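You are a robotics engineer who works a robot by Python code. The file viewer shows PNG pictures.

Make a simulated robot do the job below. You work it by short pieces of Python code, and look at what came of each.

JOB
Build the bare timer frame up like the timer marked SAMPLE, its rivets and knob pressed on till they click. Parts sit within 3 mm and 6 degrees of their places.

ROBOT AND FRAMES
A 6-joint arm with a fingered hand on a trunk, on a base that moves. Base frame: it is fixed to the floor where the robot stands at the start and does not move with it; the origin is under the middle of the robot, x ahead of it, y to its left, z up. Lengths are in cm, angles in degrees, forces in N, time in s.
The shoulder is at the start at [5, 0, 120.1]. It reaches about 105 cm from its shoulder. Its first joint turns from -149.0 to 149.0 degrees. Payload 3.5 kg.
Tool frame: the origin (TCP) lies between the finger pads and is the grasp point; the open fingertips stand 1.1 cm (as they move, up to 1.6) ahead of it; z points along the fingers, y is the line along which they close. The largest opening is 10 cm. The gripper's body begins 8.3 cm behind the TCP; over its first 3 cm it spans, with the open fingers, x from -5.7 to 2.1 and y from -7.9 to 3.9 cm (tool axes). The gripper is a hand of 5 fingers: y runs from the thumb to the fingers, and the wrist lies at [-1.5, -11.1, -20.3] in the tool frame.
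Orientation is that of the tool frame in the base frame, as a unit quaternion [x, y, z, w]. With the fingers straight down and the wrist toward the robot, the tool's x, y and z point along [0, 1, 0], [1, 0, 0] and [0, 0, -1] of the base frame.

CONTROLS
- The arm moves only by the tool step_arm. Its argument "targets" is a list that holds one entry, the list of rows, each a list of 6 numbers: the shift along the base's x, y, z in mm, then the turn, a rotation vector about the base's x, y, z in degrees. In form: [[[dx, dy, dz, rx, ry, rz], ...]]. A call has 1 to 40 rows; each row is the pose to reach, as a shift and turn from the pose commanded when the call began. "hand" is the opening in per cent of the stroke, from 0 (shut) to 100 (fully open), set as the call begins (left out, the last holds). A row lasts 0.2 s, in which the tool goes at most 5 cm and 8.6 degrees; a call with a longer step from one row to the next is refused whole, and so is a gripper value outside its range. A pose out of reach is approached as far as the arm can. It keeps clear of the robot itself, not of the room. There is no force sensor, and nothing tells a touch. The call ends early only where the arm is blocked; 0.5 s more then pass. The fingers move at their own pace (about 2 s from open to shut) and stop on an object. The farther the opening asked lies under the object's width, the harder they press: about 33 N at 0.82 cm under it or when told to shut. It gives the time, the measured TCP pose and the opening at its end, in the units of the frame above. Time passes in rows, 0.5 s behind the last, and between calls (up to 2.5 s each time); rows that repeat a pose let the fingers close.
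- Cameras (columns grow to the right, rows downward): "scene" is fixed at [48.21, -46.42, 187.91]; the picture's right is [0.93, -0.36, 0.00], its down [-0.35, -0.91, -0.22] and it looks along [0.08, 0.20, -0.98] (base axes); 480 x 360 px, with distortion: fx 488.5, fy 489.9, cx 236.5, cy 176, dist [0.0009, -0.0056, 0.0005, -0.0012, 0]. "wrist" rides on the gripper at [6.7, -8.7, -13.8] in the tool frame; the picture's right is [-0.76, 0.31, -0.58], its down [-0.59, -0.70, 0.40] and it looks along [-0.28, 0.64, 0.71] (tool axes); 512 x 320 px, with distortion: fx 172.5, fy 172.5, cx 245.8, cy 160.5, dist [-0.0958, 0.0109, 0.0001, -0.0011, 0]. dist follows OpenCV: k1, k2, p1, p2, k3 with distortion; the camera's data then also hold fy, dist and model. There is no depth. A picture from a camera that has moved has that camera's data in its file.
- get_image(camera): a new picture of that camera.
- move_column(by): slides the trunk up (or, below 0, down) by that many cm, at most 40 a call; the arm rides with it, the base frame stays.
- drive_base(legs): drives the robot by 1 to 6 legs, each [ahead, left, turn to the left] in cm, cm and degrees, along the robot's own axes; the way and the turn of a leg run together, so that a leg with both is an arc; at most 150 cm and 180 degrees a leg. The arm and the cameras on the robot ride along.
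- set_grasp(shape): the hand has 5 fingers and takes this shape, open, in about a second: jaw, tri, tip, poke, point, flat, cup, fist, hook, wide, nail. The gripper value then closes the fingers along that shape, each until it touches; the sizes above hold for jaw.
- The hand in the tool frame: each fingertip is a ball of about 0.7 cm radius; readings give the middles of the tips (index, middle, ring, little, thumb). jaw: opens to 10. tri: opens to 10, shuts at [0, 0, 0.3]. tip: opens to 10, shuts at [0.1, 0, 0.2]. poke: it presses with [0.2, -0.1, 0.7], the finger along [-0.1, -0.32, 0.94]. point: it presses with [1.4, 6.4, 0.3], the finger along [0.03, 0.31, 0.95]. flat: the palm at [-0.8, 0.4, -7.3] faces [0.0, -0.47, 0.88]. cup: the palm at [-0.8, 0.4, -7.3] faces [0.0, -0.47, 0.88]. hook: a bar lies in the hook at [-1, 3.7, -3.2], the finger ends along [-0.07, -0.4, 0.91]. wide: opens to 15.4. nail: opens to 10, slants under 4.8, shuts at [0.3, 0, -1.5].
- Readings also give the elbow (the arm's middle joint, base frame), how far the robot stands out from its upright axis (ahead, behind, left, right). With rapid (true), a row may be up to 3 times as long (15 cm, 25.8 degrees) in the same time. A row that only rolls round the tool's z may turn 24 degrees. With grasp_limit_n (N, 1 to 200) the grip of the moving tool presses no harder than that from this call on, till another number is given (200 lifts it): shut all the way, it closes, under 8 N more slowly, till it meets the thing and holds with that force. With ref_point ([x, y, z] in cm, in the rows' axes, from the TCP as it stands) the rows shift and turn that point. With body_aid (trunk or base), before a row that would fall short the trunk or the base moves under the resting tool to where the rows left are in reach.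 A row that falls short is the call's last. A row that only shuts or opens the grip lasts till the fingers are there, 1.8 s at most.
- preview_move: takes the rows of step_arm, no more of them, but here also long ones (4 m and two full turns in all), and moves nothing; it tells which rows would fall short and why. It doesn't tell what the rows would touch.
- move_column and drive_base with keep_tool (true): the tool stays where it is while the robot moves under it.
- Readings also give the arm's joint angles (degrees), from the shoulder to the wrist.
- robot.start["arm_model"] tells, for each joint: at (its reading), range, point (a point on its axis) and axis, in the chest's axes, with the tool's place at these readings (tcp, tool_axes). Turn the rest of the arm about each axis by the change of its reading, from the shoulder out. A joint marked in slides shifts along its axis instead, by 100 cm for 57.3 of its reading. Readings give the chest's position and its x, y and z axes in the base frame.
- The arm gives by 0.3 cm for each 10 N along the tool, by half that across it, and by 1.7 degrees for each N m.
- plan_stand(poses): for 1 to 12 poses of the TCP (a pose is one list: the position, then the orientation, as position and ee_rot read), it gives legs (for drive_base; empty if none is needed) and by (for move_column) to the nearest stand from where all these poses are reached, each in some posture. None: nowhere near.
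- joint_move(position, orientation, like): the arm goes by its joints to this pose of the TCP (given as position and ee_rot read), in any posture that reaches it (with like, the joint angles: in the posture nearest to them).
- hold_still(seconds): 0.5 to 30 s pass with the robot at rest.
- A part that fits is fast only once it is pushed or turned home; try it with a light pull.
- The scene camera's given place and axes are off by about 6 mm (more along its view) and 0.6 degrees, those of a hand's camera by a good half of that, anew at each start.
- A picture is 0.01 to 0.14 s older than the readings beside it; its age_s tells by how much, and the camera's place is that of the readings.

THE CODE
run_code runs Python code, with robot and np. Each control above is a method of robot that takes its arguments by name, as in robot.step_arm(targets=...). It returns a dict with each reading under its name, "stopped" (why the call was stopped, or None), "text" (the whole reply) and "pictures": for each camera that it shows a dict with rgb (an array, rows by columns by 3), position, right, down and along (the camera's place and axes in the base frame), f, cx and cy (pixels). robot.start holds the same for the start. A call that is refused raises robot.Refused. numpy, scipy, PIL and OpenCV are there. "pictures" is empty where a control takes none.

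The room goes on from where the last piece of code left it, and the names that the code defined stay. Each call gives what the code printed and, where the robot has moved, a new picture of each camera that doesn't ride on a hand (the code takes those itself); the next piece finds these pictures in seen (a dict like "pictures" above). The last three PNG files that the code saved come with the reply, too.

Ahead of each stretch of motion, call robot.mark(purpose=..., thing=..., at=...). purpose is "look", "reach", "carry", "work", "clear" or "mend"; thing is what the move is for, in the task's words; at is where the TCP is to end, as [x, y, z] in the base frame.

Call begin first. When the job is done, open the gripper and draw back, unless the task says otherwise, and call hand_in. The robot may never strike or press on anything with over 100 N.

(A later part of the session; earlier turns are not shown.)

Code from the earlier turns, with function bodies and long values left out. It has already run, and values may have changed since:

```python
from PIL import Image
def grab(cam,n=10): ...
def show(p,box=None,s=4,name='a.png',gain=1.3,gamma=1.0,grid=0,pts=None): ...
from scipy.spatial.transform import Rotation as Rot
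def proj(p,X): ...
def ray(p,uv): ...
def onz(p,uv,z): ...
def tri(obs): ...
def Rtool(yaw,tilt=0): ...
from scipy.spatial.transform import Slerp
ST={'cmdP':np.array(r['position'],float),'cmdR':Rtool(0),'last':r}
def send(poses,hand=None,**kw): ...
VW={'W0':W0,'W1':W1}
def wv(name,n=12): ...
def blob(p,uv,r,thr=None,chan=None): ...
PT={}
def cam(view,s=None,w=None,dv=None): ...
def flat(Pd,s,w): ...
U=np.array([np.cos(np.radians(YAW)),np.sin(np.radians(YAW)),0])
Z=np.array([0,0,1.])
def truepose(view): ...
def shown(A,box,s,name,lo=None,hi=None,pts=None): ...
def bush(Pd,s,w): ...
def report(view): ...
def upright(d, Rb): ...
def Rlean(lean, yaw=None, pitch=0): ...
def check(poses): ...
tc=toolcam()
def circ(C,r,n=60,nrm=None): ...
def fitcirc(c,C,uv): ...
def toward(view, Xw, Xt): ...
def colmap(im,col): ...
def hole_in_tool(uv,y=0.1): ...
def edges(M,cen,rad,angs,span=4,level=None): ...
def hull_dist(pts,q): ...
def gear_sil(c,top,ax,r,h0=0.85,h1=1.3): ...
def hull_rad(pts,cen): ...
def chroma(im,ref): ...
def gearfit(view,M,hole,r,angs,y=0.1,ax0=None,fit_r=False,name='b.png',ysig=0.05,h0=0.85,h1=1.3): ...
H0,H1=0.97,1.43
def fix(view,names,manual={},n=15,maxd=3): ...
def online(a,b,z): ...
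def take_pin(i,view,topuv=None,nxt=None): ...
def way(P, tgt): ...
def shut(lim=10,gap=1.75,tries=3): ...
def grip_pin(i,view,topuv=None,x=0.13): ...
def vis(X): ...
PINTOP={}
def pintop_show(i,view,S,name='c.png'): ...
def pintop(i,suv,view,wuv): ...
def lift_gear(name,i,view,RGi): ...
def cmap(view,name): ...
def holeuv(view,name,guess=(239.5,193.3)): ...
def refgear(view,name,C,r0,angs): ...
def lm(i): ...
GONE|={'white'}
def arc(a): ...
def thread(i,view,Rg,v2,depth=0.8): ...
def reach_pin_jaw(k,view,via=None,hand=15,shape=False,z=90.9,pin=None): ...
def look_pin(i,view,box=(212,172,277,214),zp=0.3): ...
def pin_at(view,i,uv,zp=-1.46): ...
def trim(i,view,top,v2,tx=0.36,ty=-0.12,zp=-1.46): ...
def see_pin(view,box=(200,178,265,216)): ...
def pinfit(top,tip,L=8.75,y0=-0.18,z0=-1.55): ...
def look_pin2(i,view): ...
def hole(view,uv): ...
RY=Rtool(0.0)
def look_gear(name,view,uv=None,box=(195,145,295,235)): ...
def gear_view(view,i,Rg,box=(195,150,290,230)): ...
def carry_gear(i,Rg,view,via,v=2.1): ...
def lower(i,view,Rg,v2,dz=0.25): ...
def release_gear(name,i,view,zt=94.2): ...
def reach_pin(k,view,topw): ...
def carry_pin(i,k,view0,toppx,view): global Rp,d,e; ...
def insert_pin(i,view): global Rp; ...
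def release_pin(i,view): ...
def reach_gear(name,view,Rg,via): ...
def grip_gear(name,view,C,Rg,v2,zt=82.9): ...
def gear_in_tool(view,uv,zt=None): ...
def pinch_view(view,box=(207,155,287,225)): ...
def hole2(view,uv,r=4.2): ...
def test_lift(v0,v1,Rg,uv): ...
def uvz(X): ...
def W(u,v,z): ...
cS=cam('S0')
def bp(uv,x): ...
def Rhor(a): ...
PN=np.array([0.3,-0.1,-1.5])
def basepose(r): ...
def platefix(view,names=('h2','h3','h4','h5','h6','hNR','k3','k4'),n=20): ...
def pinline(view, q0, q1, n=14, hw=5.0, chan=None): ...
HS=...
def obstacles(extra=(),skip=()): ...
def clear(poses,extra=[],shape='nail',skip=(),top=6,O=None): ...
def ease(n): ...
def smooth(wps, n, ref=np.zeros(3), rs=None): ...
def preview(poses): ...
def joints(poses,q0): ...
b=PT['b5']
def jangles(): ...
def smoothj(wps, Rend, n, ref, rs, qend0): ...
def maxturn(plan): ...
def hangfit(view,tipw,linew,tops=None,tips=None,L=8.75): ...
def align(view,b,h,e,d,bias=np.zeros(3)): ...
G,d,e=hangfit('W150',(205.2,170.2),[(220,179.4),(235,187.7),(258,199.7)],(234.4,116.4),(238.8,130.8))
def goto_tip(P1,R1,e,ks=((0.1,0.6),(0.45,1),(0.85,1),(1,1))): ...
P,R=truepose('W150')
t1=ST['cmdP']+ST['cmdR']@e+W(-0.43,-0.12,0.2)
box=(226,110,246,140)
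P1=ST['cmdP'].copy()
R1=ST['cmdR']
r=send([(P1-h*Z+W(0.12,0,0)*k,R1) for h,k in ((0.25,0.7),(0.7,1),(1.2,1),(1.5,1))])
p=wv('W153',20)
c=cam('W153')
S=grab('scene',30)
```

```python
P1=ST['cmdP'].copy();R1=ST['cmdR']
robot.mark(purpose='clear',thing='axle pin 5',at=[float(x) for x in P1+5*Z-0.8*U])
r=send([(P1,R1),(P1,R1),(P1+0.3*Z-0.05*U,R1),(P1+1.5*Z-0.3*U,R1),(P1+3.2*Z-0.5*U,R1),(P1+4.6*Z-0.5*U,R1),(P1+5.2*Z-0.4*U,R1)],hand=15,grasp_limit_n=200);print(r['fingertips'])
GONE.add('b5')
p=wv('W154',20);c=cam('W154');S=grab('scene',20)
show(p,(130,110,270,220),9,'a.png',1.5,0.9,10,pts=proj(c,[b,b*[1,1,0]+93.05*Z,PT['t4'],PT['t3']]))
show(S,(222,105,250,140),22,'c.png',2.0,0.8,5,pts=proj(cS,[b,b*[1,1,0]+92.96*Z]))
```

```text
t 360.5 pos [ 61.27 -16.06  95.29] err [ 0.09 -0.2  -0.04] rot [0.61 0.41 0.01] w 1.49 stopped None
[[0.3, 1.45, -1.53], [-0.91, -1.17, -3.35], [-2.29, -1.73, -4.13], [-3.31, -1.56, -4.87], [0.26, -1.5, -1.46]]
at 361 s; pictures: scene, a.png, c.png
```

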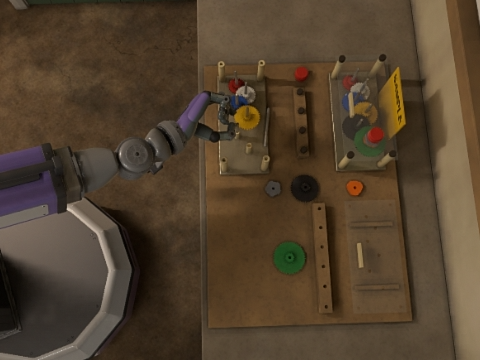

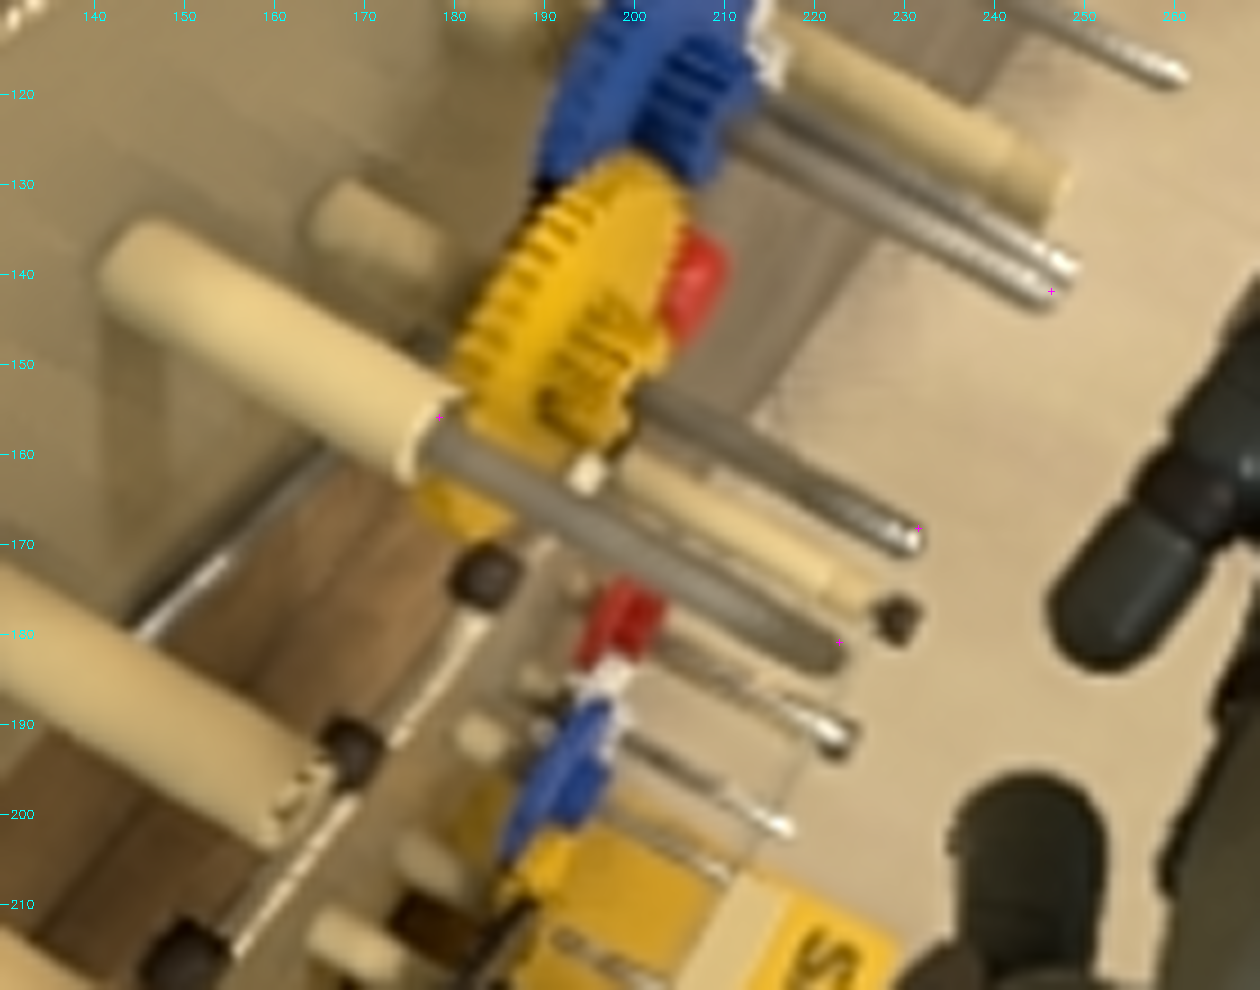

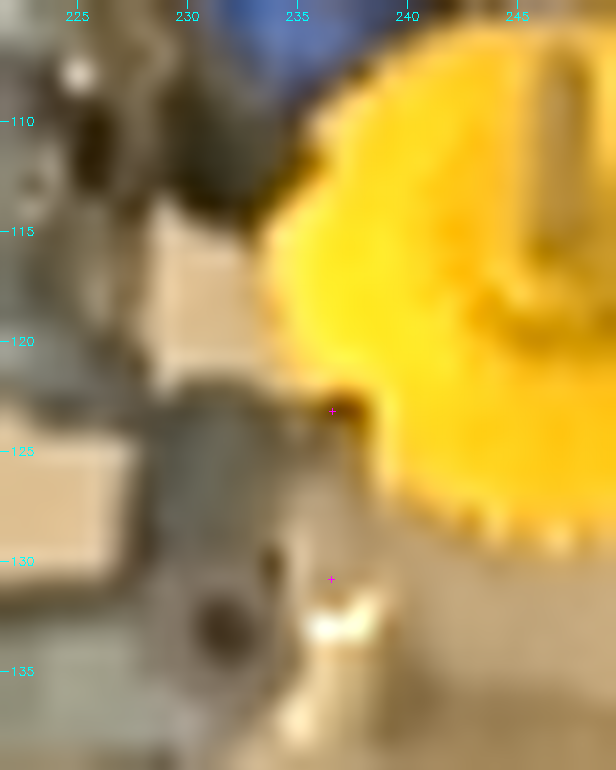

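```python
def openmodel(w):
    k=w/2.4;out=[]
    sh={0:(-0.2,1.45,0.3),1:(-0.1,1.2,0.2),2:(0,1.0,0.1),3:(0,0.5,0),5:(-0.1,-1.05,0),6:(0,-1.05,0),7:(0,-1.0,0),8:(0,-0.7,0),9:(0,-0.35,0),20:(0,1.0,0.6),21:(0,0.3,1.4),22:(0,0.5,0),23:(0,1.0,0.5),24:(0,0.1,1.1),26:(0,0.3,0.7)}
    for i,(C,r_) in enumerate(HS['nail']): out.append((np.array(C)+k*np.array(sh.get(i,(0,0,0))),r_))
    return out
HS['n24']=openmodel(2.4);HS['n15']=openmodel(1.2)
PINTOP[4]=PT['b5']*[1,1,0]+93.05*Z
OFF=np.array([0.0,-0.05,0.0])
gh=np.array([PT['black'][0],PT['black'][1],84.4])-RY@np.array([0.35,-0.14,0])-OFF
Gh=gh+RY@PN
plan=smoothj([W(64.5,3.5,98),W(72,-2.5,96.5),Gh+4*Z+W(-0.3,0.3,0),Gh],RY,27,PN,[0.2,0.65,1,1],[10,80,0,10,-10,-45,10])
clear(plan,shape='n24',top=8);preview(plan);print(joints(plan[::2],jangles()))
clear([(gh-1.35*Z,RY)],shape='n24',skip=('black','blackP','tray'))
clear([(PT['b5']-RY@np.array([0.3,-0.14,0])+h*Z,RY) for h in(-0.15,2,4)],shape='n24')
```

```text
[ -0.81  70.44   0.     0.55 -78.94  14.24  -8.51] [ 12.06  80.44   0.    11.46  10.36 -44.51 -17.09]
max step 1.34 max turn 6.6
[('blackP', (0.69, 26, (0.2, -2.0, -1.5))), ('black', (1.21, 26, (0.3, 2.0, -1.3))), ('tray', (1.75, 26, (0.3, 2.0, -1.3))), ('prack', (1.81, 26, (-2.4, -1.2, -3.5))), ('gray', (2.04, 26, (0.1, -4.1, -2.3))), ('pin5', (2.21, 0, (0.3, 2.0, -1.3))), ('table', (2.65, 26, (0.3, 2.0, -1.3))), ('pin4', (2.89, 0, (0.3, 2.0, -1.3)))]
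every row is in reach
fingertips at the last pose, as now bent (base frame): [[72.0, -32.0, 85.9], [69.3, -33.2, 87.7], [68.8, -34.6, 88.5], [69.0, -35.6, 89.3], [69.0, -32.0, 85.9]]
[[ -1.  71.   1. -78.  14.  -9.]
 [ -1.  72.   1. -73.  11.  -9.]
 [ -2.  73.   1. -65.   5. -10.]
 [ -2.  75.   2. -56.  -1. -11.]
 [ -1.  76.   3. -45.  -8. -12.]
 [  1.  78.   4. -35. -15. -13.]
 [  2.  80.   5. -25. -21. -14.]
 [  5.  81.   7. -15. -28. -15.]
 [  8.  82.   8.  -4. -35. -16.]
 [ 10.  82.  10.   6. -42. -17.]
 [ 12.  81.  11.  10. -44. -17.]
 [ 12.  79.  12.  11. -43. -18.]
 [ 12.  78.  12.  11. -42. -18.]
 [ 12.  77.  12.  11. -41. -18.]]
[('prack', (0.92, 0, (-2.4, -1.2, -3.5))), ('gray', (1.08, 0, (0.1, -4.1, -2.3))), ('table', (1.3, 0, (0.3, 2.0, -1.3))), ('sample', (3.44, 0, (1.1, 3.2, -7.4))), ('pNR', (3.65, 0, (6.8, -8.9, -14.6))), ('rrack', (4.72, 0, (0.6, 2.6, -2.8)))]
[('pin5', (0.22, 0, (-0.9, -0.7, -2.5))), ('pin4', (0.51, 0, (1.0, 3.2, -5.8))), ('yellow', (0.7, 0, (0.3, 2.0, -1.3))), ('yellowP', (0.93, 0, (0.3, 2.0, -1.3))), ('b5', (1.14, 0, (0.2, -2.0, -1.5))), ('b4', (2.01, 0, (0.3, 2.0, -1.3)))]
at 361 s; pictures: scene
```

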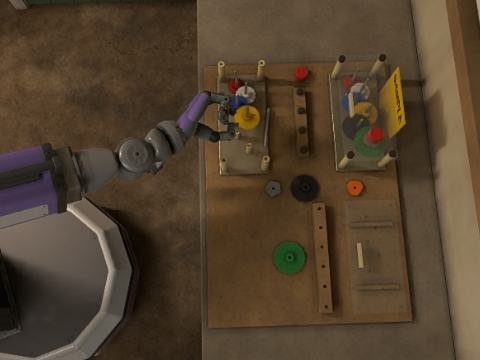

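```python
plan=smoothj([W(64.5,3.5,98),W(72,-2.5,96.5),Gh+4*Z+W(-0.3,0.3,0),Gh],RY,23,PN,[0.2,0.65,1,1],[10,80,0,10,-10,-45,10])
robot.mark(purpose='reach',thing='black gear',at=[float(x) for x in gh-1.35*Z])
assert maxturn(plan)<8.5
r=send(plan,hand=24,grasp_limit_n=200);print(r['fingertips'])
P,R=fix('W155',[n for n in ['gray','orange','r4','r3','sNL','sNR','k0','k1','green'] if vis(PT[n])],n=20)
c=cam('W155');p=VW['W155']
show(p,(190,140,300,240),10,'b.png',2.5,0.8,5,pts=np.r_[proj(c,PT['black']),proj(tc,p['tips'][[0,1,4]])]);print(proj(c,PT['black']),R.T@(PT['black']-P))
show(p,(0,0,512,320),2,'a.png',1.3,0.9,20)
S=grab('scene',30);VW['S155']=S;show(S,(222,60,275,150),10,'c.png',1.5,0.9,5,pts=proj(cS,[PT['b%d'%i]*[1,1,0]+92.96*Z for i in range(1,6)]))
```

```text
[ -0.81  70.44   0.     0.55 -78.94  14.24  -8.51] [ 12.06  80.44   0.    11.46  10.36 -44.51 -17.09]
max step 1.61 max turn 7.9
t 365.5 pos [ 70.55 -32.22  84.44] err [ 0.11 -0.14  0.04] rot [ 0.24 -0.08 -0.32] w 2.38 stopped None
[[0.3, 1.79, -1.42], [-0.91, -1.17, -3.35], [-2.29, -1.73, -4.13], [-3.31, -1.56, -4.87], [0.28, -2.0, -1.48]]
W155 dv [ 0.07  0.18  0.05 -0.09  0.04  0.04] sd [0.02 0.02 0.04 0.11 0.1  0.08] rms 0.55
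{'gray': (-0.2, -0.1), 'r4': (-1.0, 0.5), 'sNL': (-0.1, 0.4), 'sNR': (-0.1, 0.4), 'k1': (1.0, -0.5)}
W155 true [ 70.52 -32.16  84.38] true-cmd [ 0.08 -0.08 -0.02] rot [ 0.22 -0.09 -0.18] read-cmd [ 0.11 -0.14  0.04]
[[239.45 194.53]] [ 0.38 -0.22 -0.35]
at 366 s; pictures: scene, b.png, a.png, c.png
```

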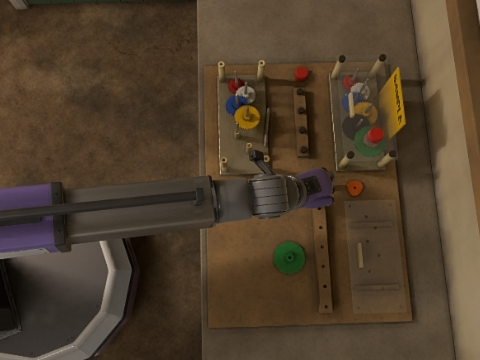

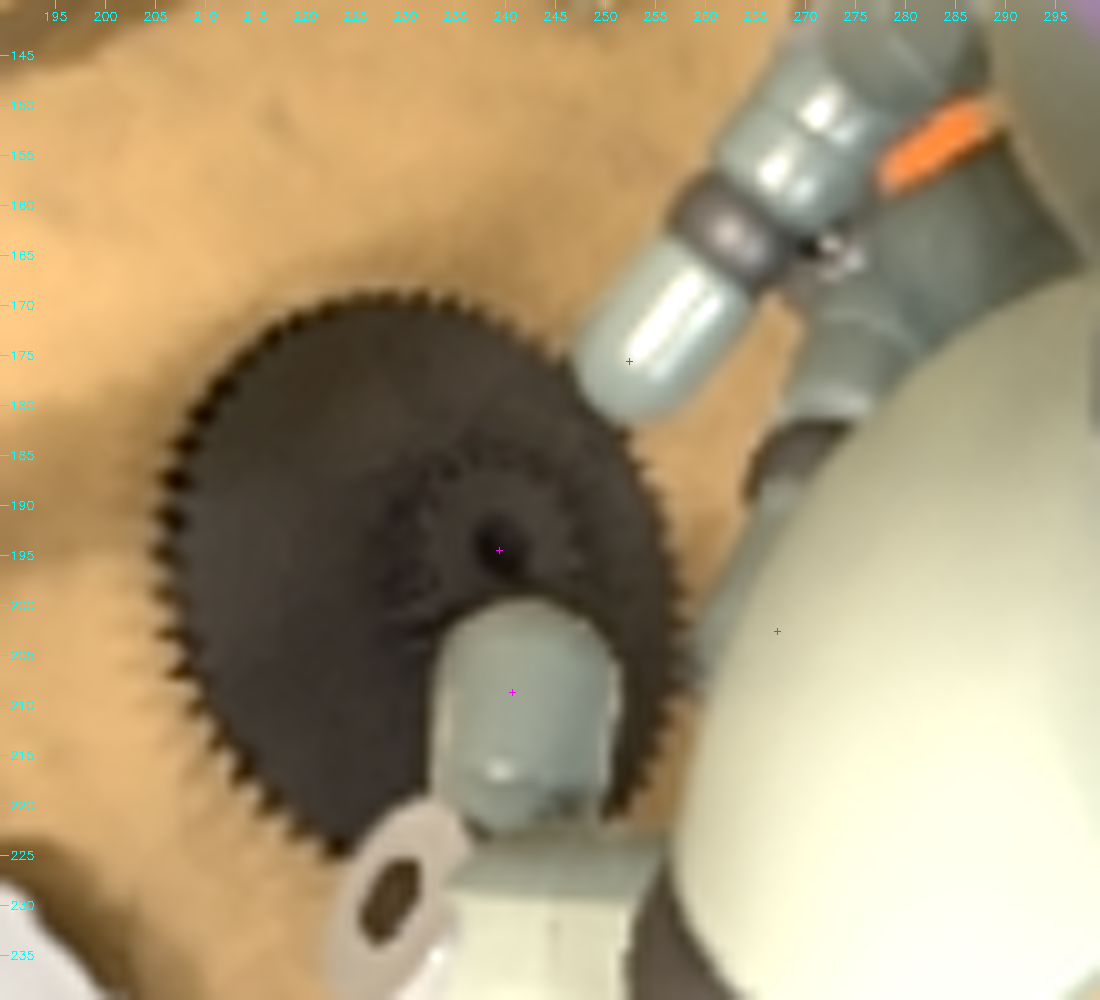

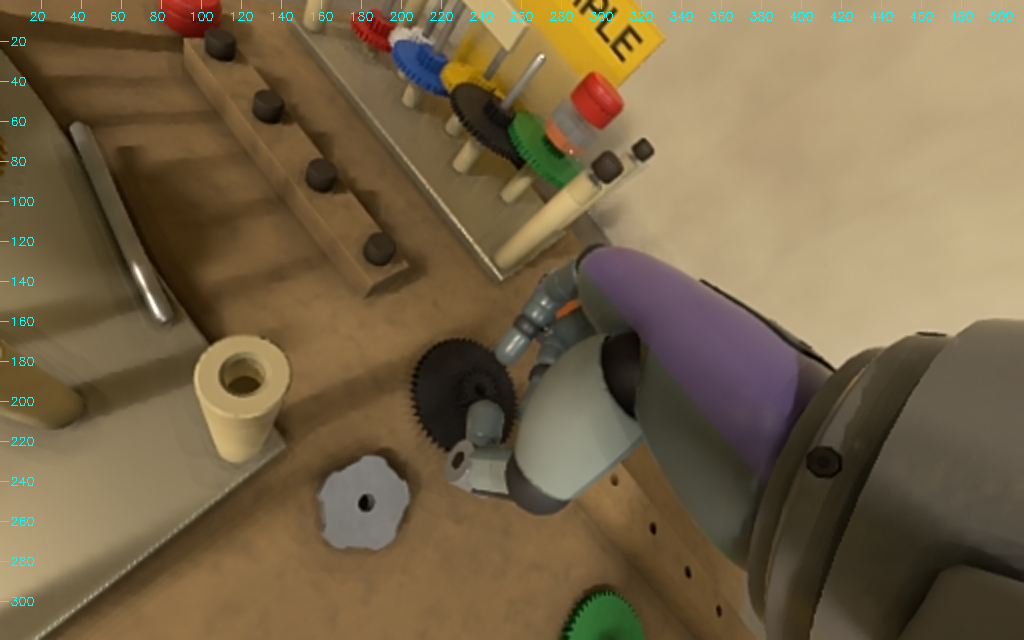

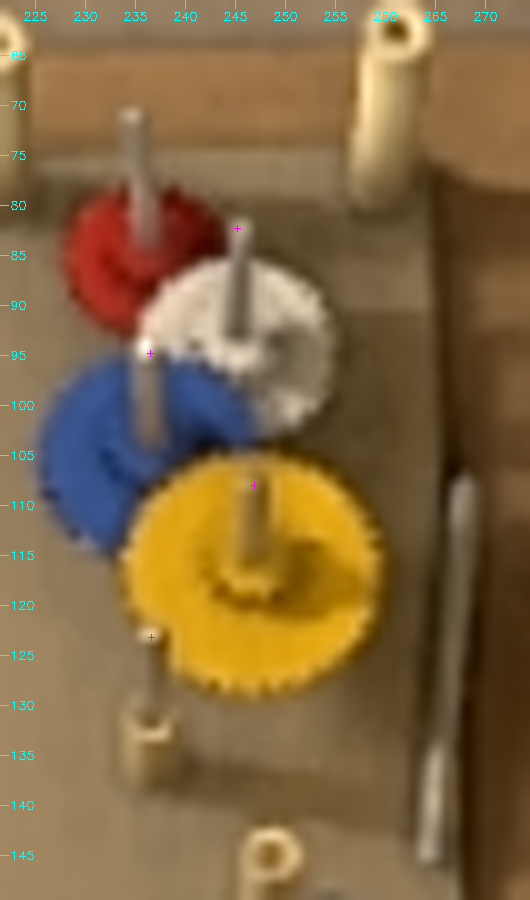

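```python
Pg=ST['cmdP']+RY@np.array([0.11,-0.06,0]);Pg[2]=83.0
r=send([(Pg+h*Z,RY) for h in (1.1,0.55,0.15,0)]);print(r['fingertips'])
P,R=fix('W156',[n for n in ['gray','orange','r4','r3','sNL','sNR','k0','k1','green'] if vis(PT[n])],n=25)
p=VW['W156'];q=blob(p,(248,191),4.2,chan=p['rgb'].sum(2));print(q,gear_in_tool('W156',q,P[2]-84.73))
show(p,(207,155,287,225),13,'b.png',2.8,0.85,5,pts=[q,(248.3,191.3)])
```

```text
t 366.8 pos [ 70.53 -32.18  83.01] err [ 0.15 -0.21  0.01] rot [ 0.32 -0.32 -0.32] w 2.38 stopped None
[[0.27, 1.81, -1.34], [-0.91, -1.17, -3.35], [-2.29, -1.73, -4.13], [-3.31, -1.56, -4.87], [0.28, -2.0, -1.48]]
W156 dv [-0.06  0.04  0.16 -0.12  0.03  0.03] sd [0.02 0.02 0.04 0.12 0.1  0.08] rms 0.94
{'gray': (-0.1, -0.1), 'r4': (-2.3, -0.9), 'r3': (-0.4, 1.7), 'sNL': (0.2, 0.5), 'sNR': (0.1, 0.4), 'k1': (1.1, -0.2)}
W156 true [ 70.51 -32.06  83.09] true-cmd [ 0.13 -0.09  0.09] rot [ 0.19 -0.16 -0.14] read-cmd [ 0.15 -0.21  0.01]
[248.14 190.91] [ 0.28 -0.16 -1.64]
at 367 s; pictures: scene, b.png
```

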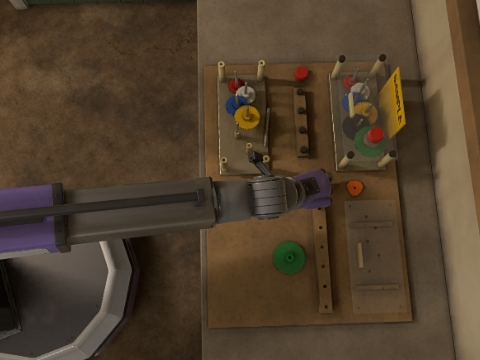

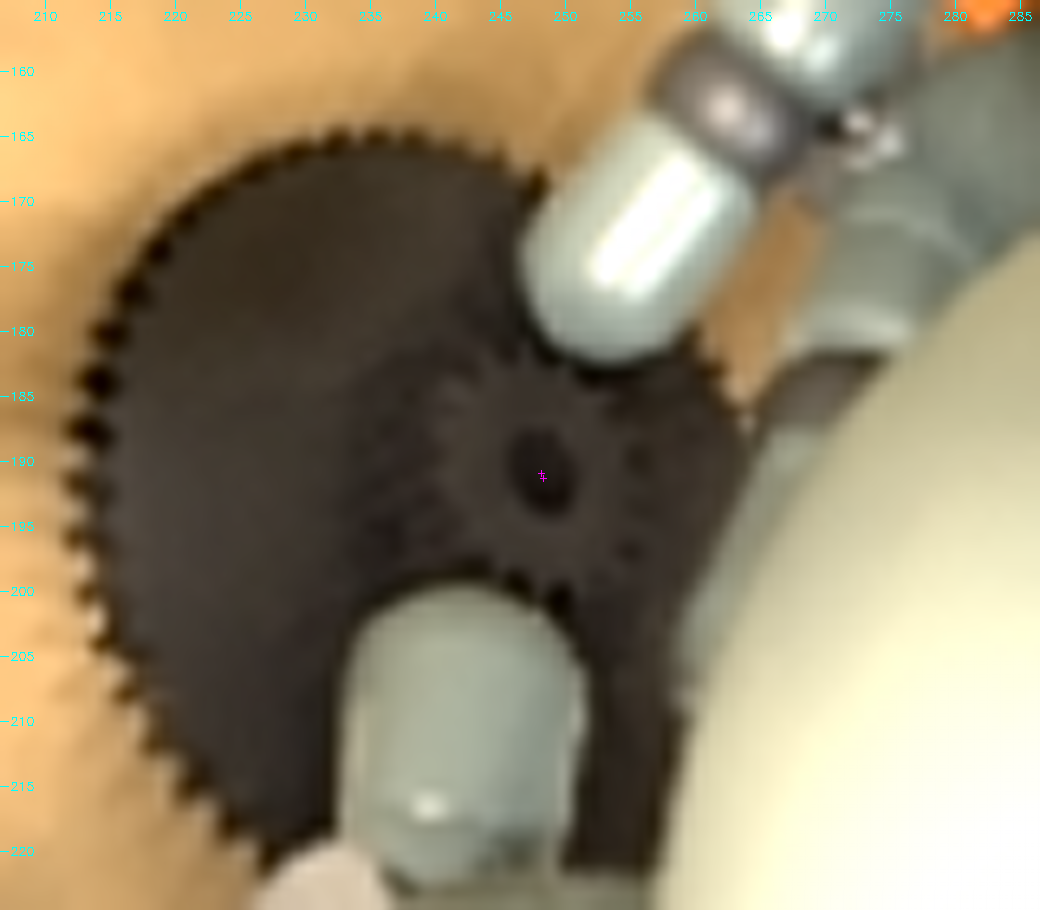

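```python
r=send([(Pg,RY)]*5,hand=0,grasp_limit_n=5);print(r['fingertips']);wv('W157',20)
q0=hole2('W157',(248,191));print(q0)
ft=np.array(r['fingertips'])
if ft[0,1]-ft[4,1]>2.3 and np.linalg.norm(q0-[248.2,191])<2.0:
    robot.mark(purpose='carry',thing='black gear',at=[float(x) for x in PT['b5']])
    test_lift('W157','W158',RY,(248,191))
    Image.fromarray(np.hstack([show(VW[v],(207,155,287,225),9,'b.png',2.8,0.85,5) for v in('W157','W158')])).save('b.png')
else: show(VW['W157'],(207,155,287,225),13,'b.png',2.8,0.85,5)
```

```text
t 368.6 pos [ 70.53 -32.19  82.96] err [ 0.15 -0.22 -0.04] rot [ 0.41 -0.08 -0.32] w 1.23 stopped None
[[0.42, 1.27, -1.53], [-0.89, -1.47, -3.97], [-2.34, -1.93, -4.76], [-3.21, -1.69, -5.62], [0.31, -1.54, -1.54]]
[248.71 190.59]
t 369.9 pos [ 70.52 -32.28  85.13] err [ 0.14 -0.31 -0.07] rot [ 0.41 -0.08 -0.32] w 1.22 stopped None
[[0.42, 1.27, -1.53], [-0.89, -1.47, -3.97], [-2.34, -1.93, -4.76], [-3.21, -1.69, -5.62], [0.31, -1.54, -1.54]]
[248.71 190.59] [ 0.26 -0.12 -1.68]
[248.5  190.59] [ 0.27 -0.12 -1.66]
at 370 s; pictures: scene, b.png
```

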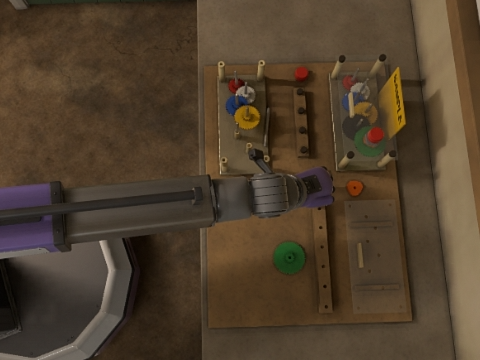

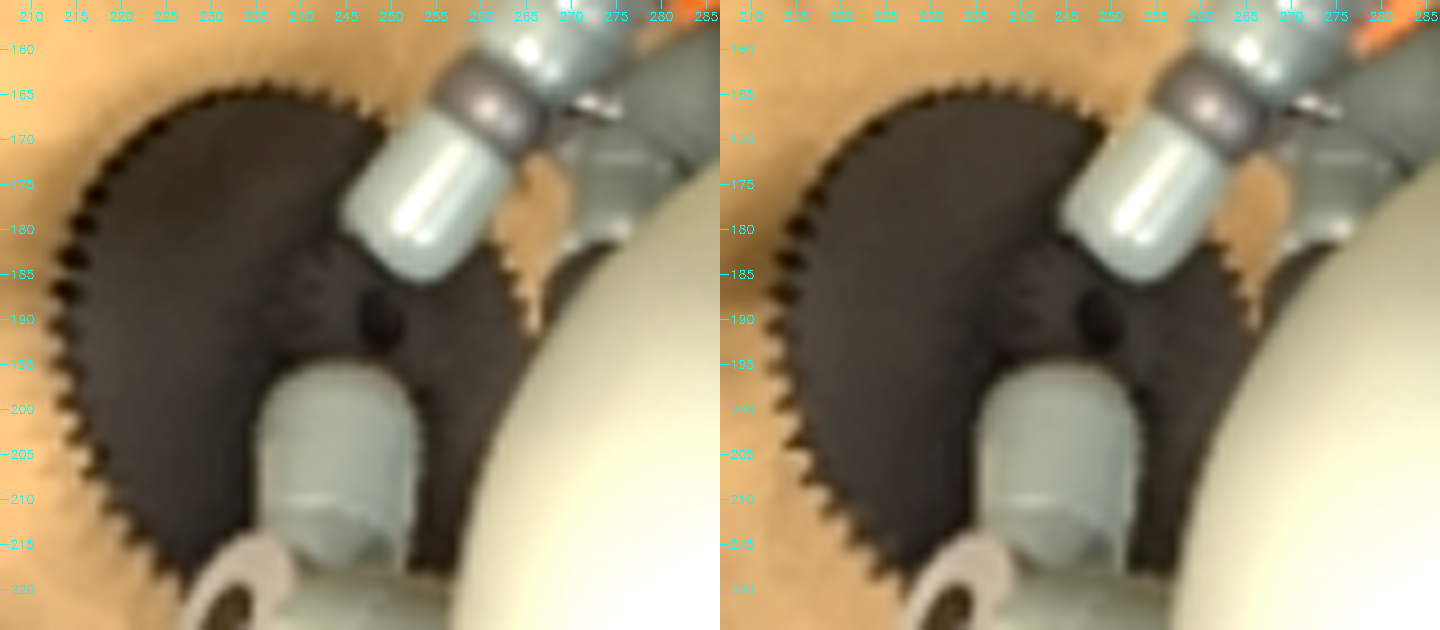

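```python
GONE.add('black');GR=3.0
ax=np.array([0,0,1.]);top=hole_in_tool((248.5,190.6),-0.12);bot=top+1.35*ax;print(top,bot,H0,H1)
Rg=Rtool(-7);OFF=np.array([0.08,-0.1,0.0])
PINTOP[4]=onz(cS,[(236.7,123.05)],92.96)[0]*[1,1,0]+93.05*Z;print(uvz(PINTOP[4]-PT['b5']))
T=PINTOP[4]+0.6*Z-OFF;B0=ST['cmdP']+ST['cmdR']@bot
plan=smooth(([B0+4.5*Z+W(-0.6,0.5,0),W(71,-1.8,94.2),T+W(1.6,-1.4,1.3),T+0.6*Z,T],Rg),17,bot,[0.1,0.6,1,1,1])
GEAR=[(bot+np.array([np.cos(a)*2.8,np.sin(a)*2.8,-0.2]),0.22) for a in np.linspace(0,2*np.pi,24,endpoint=False)]
clear(plan,GEAR,O={k:v for k,v in obstacles().items() if k[:5]!='black'})
r=send(plan);print(r['fingertips'])
P,R=fix('W159',[n for n in ['pFL','pFR','b6','pNL','pNR','sFL','sFR','gray','r1','r2'] if vis(PT[n])],n=20);c=cam('W159')
print('hole-pin',P+R@bot-PINTOP[4])
show(VW['W159'],(195,150,290,230),11,'b.png',2.2,0.85,5,pts=np.r_[proj(c,[PINTOP[4],PT['b5']]),proj(tc,circ(top+H0*ax,GR,40,ax)),proj(tc,top)]);print(hole2('W159',(248.5,190.6)))
```

```text
[ 0.27 -0.12 -1.66] [ 0.27 -0.12 -0.31] 0.97 1.43
[[0.01 0.03 4.98]]
max step 2.18 max turn 1.0
[('pin4', (0.77, 16, (2.2, 1.9, -0.5))), ('prack', (0.85, 0, (-2.5, -0.1, -0.5))), ('pin5', (0.95, 16, (0.3, -1.0, -1.5))), ('pNR', (2.03, 7, (1.0, -2.8, -0.5))), ('tray', (2.52, 0, (3.1, -0.1, -0.5))), ('gray', (2.79, 0, (1.0, -2.8, -0.5)))]
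t 373.8 pos [ 60.87 -16.16  93.36] err [ 0.14 -0.23  0.02] rot [ 0.26  0.23 -0.22] w 1.22 stopped None
[[0.42, 1.27, -1.53], [-0.89, -1.47, -3.97], [-2.34, -1.93, -4.76], [-3.21, -1.69, -5.62], [0.31, -1.54, -1.54]]
W159 dv [-0.02 -0.08  0.08 -0.02  0.04  0.01] sd [0.02 0.02 0.03 0.1  0.08 0.07] rms 0.18
{'pFL': (-0.2, -0.2), 'pFR': (0.2, 0.4), 'pNL': (0.2, -0.1), 'sFL': (-0.2, -0.1), 'sFR': (0.1, -0.0), 'r1': (-0.1, -0.2), 'r2': (0.0, 0.2)}
W159 true [ 60.76 -16.1   93.34] true-cmd [ 0.03 -0.17  0.  ] rot [ 0.28  0.19 -0.23] read-cmd [ 0.14 -0.23  0.02]
hole-pin [-0.05 -0.07  0.6 ]
[248.66 191.29]
at 374 s; pictures: scene, b.png
```

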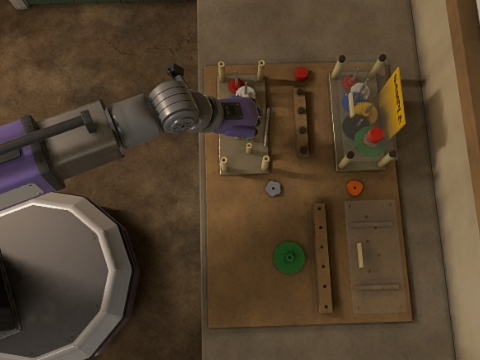

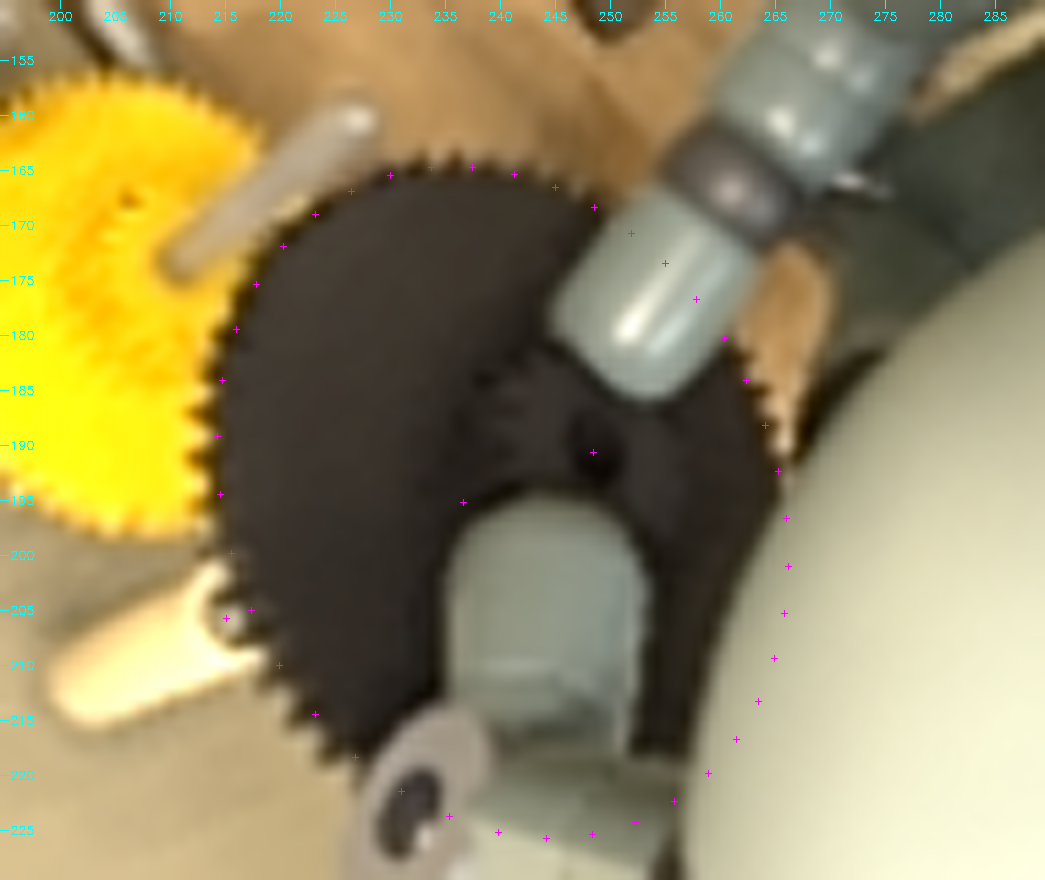

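```python
def lm(i): return [n for n in ['pFL','pFR','b6','pNL','pNR','sFL','sFR','gray','r1','r2'] if n not in GONE and vis(PT[n])]
off=thread(4,'W159',Rg,'W160',depth=1.0);c=cam('W160')
show(VW['W160'],(195,150,290,230),11,'b.png',2.2,0.85,5,pts=np.r_[proj(c,[PINTOP[4],PT['b5']]),proj(tc,circ(top+H0*ax,GR,40,ax)),proj(tc,top)])
```

```text
off [-0.05 -0.07  0.6 ]
t 375.3 pos [ 60.82 -16.02  91.73] err [ 0.04 -0.16 -0.  ] rot [ 0.26  0.23 -0.22] w 1.22 stopped None
[[0.42, 1.27, -1.53], [-0.89, -1.47, -3.97], [-2.34, -1.93, -4.76], [-3.21, -1.69, -5.62], [0.31, -1.54, -1.54]]
W160 dv [ 0.07 -0.06  0.05 -0.    0.01  0.01] sd [0.02 0.02 0.03 0.09 0.08 0.07] rms 0.28
{'pFL': (-0.4, -0.1), 'pFR': (0.6, 0.6), 'pNL': (0.1, -0.2), 'sFL': (0.0, -0.2), 'sFR': (-0.1, -0.1), 'r1': (-0.1, -0.4), 'r2': (0.1, 0.1)}
W160 true [ 60.8  -15.97  91.63] true-cmd [ 0.03 -0.11 -0.1 ] rot [ 0.18  0.24 -0.31] read-cmd [ 0.04 -0.16 -0.  ]
hole-pin [-0.01  0.06 -1.11]
at 375 s; pictures: scene, b.png
```

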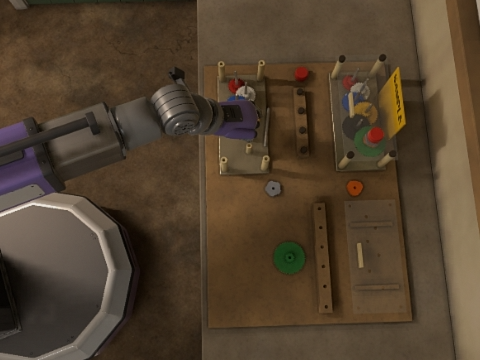

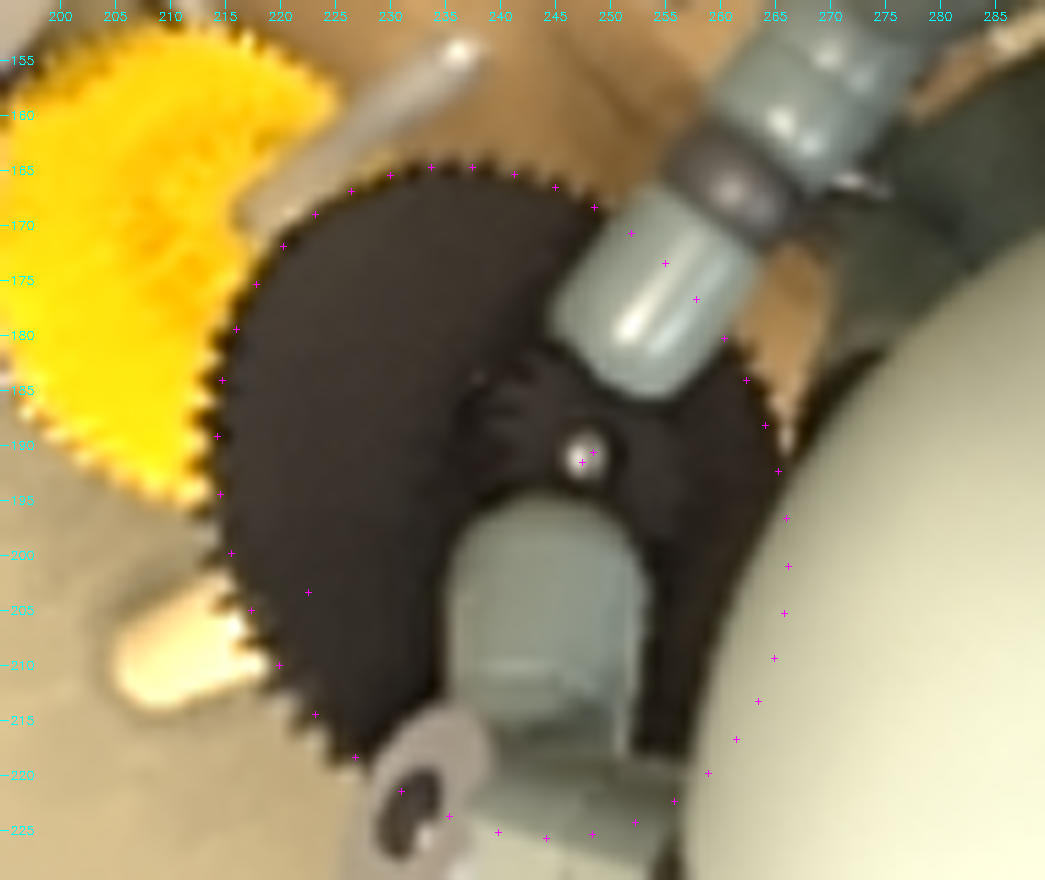

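```python
lower(4,'W160',Rg,'W161',dz=0.28);c=cam('W161');b=PT['b5']
show(VW['W161'],(185,125,315,235),8,'b.png',2.2,0.85,5,pts=np.r_[proj(c,[PINTOP[4],b+H1*Z]),proj(tc,circ(top+H0*ax,GR,40,ax)),proj(tc,top)])
```

```text
t 377.0 pos [ 60.96 -16.16  88.02] err [ 0.2  -0.21 -0.12] rot [ 0.07 -0.25 -0.38] w 1.21 stopped None
[[0.42, 1.27, -1.53], [-0.89, -1.47, -3.97], [-2.34, -1.93, -4.76], [-3.21, -1.69, -5.62], [0.31, -1.54, -1.54]]
W161 dv [ 0.04  0.06 -0.05  0.02 -0.03 -0.03] sd [0.02 0.02 0.02 0.09 0.08 0.07] rms 0.26
{'pFL': (-0.1, -0.2), 'pFR': (0.1, 0.5), 'pNL': (-0.1, -0.0), 'sFL': (0.1, -0.7), 'sFR': (0.2, -0.3), 'r1': (-0.2, -0.1), 'r2': (0.2, 0.1)}
W161 true [ 60.87 -16.07  88.08] true-cmd [ 0.11 -0.13 -0.06] rot [ 0.04 -0.16 -0.24] read-cmd [ 0.2  -0.21 -0.12]
bottom-bush [ 0.09 -0.02  0.32]
at 377 s; pictures: scene, b.png
```

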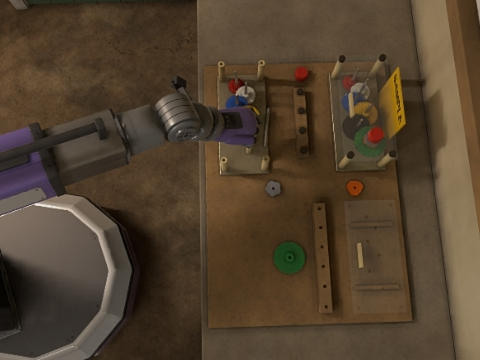

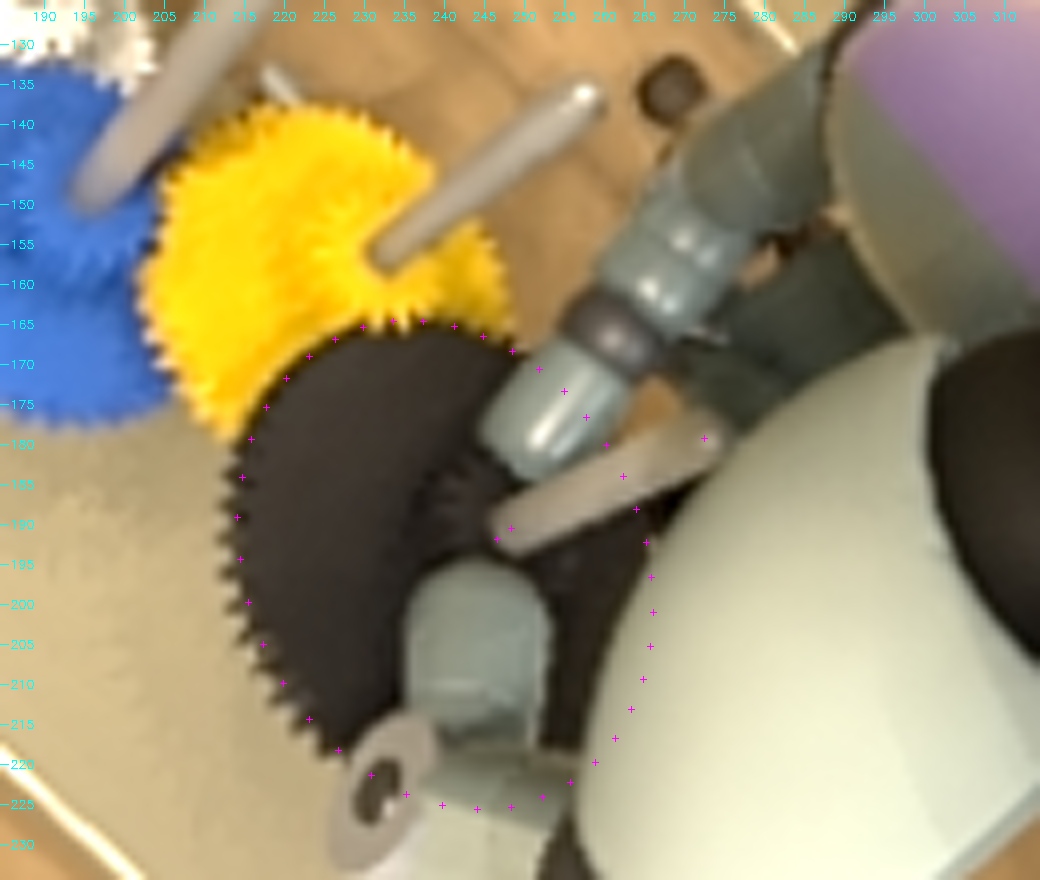

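```python
release_gear('black gear',4,'W162');c=cam('W162')
show(VW['W162'],(150,135,290,260),8,'b.png',2.0,0.85,10,pts=np.r_[proj(c,[PINTOP[4],b+1.40*Z]),proj(c,circ(b+0.42*Z,GR,30))])
q=hole2('W162',proj(c,b+1.4*Z)[0]);print(q)
```

```text
t 379.3 pos [ 60.87 -16.14  94.34] err [ 0.11 -0.19  0.14] rot [ 0.07 -0.25 -0.38] w 2.42 stopped None
[[0.21, 2.01, -1.41], [-0.76, -1.07, -3.29], [-2.33, -1.56, -4.05], [-3.29, -1.54, -4.91], [0.17, -2.04, -1.5]]
W162 dv [ 0.12 -0.01 -0.05  0.   -0.   -0.01] sd [0.02 0.02 0.03 0.09 0.08 0.07] rms 0.17
{'pFL': (-0.0, -0.1), 'pFR': (0.1, 0.3), 'pNL': (-0.0, -0.1), 'sFL': (-0.1, -0.4), 'sFR': (0.0, -0.1), 'r1': (-0.1, -0.0), 'r2': (-0.2, 0.2)}
W162 true [ 60.87 -16.13  94.15] true-cmd [ 0.11 -0.18 -0.05] rot [ 0.09 -0.22 -0.2 ] read-cmd [ 0.11 -0.19  0.14]
[219.15 204.15]
at 379 s; pictures: scene, b.png
```

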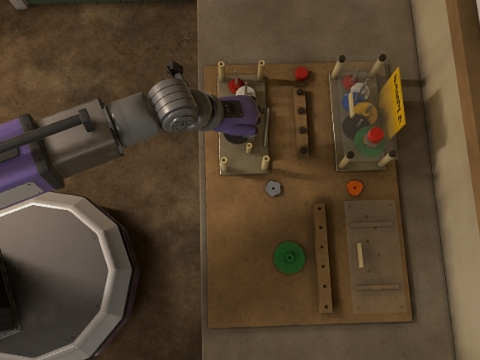

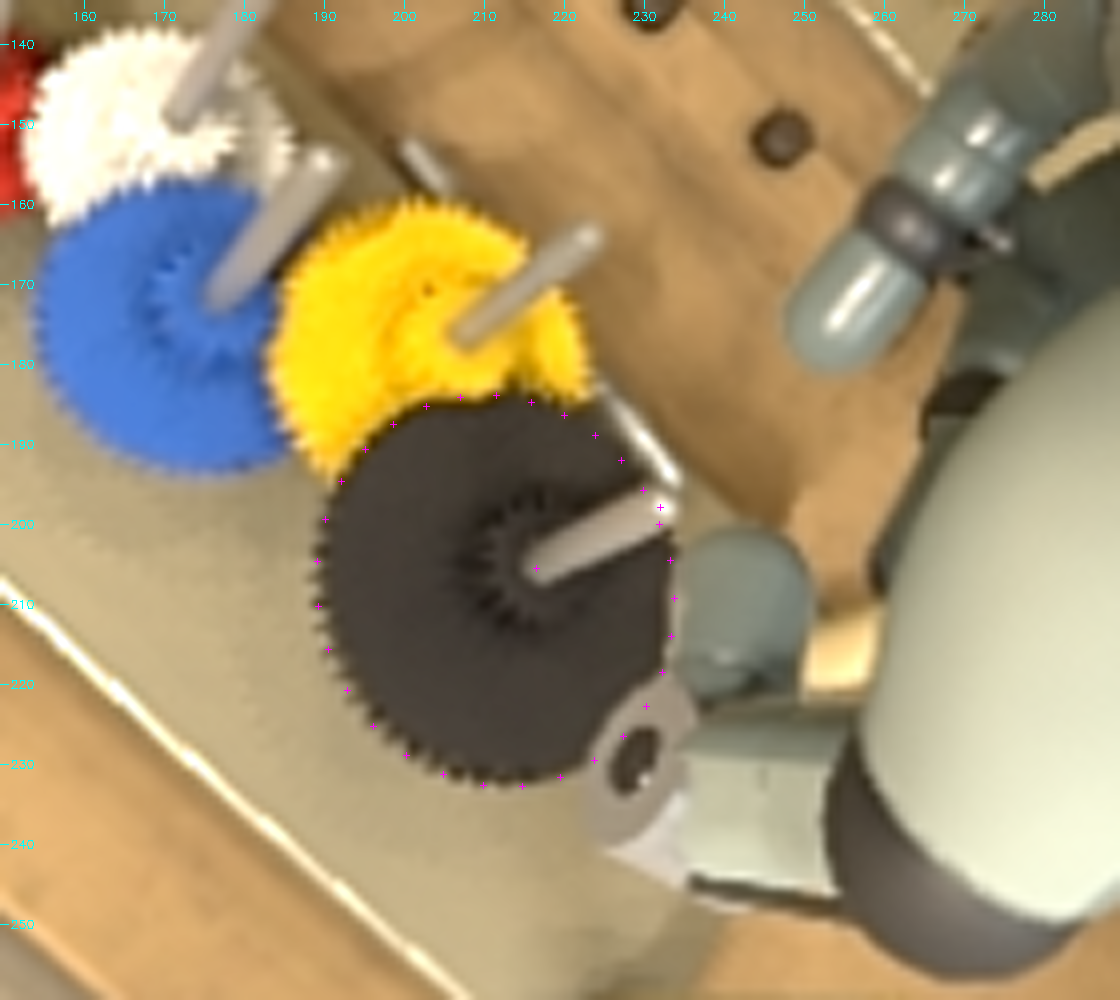

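```python
P,R=truepose('W148');P=P-0.1*U
def bps(uv,x):
    d_=R.T@ray(cS,uv)[0];o=R.T@(cS['position']-P);return np.round(o+d_*(x-o[0])/d_[0],2)
for nm,uv,x in (('thumb hub',(232.2,133.7),-0.7),('thumb MCP',(216.5,141.3),0.2),('thumb MCP edge',(216.5,146.7),0.2),('thumb base',(198,135),0.5),('idx DIP',(230.7,112.5),0.7),('little PIP',(221.5,108),-4.3),('ring PIP',(225.8,105.8),-3),('little MCP',(204,101),-4),('idx PIP?',(226,102.5),0.8),('mid tip',(218.5,127),-0.8)):
    print(nm,bps(uv,x))
p=VW['W155'];c=cam('W155')
e1=[W(69.15,v,84.25) for v in np.arange(-3,20,2.)];e2=[W(69.15,v,83.3) for v in np.arange(-3,20,2.)]
e3=[W(75.9,v,z) for v in (0.2,4,8,12,16.7) for z in(83.3,84.9)]+[W(77.9,0.2,84.9),W(77.9,0.2,83.3)]
show(p,(0,0,230,240),5,'a.png',1.6,0.85,10,pts=proj(c,e1+e3))
show(VW['S155'],(245,75,320,185),9,'c.png',1.6,0.85,10,pts=proj(cS,e1+e3))
for s,w in (((267.8,107.8),(38.3,64.5)),((264.3,145.3),(82,158))):
    X,res=tri([(cS,s),(c,w)]);print(uvz(X),res)
```

```text
thumb hub [-0.7  -2.88 -2.04]
thumb MCP [ 0.2  -4.33 -5.07]
thumb MCP edge [ 0.2  -5.44 -5.04]
thumb base [ 0.5  -3.11 -8.8 ]
idx DIP [ 0.7   2.04 -2.34]
little PIP [-4.3   1.04 -4.51]
ring PIP [-3.    2.03 -3.6 ]
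little MCP [-4.    2.4  -7.92]
idx PIP? [ 0.8   4.18 -3.34]
mid tip [-0.8  -1.66 -4.81]
[[69.72 11.91 84.14]] [array([-0., -0.]), array([ 0., -0.])]
[[68.6   3.12 84.32]] [array([0.2, 0. ]), array([-0.9,  0.2])]
at 379 s; pictures: a.png, c.png
```

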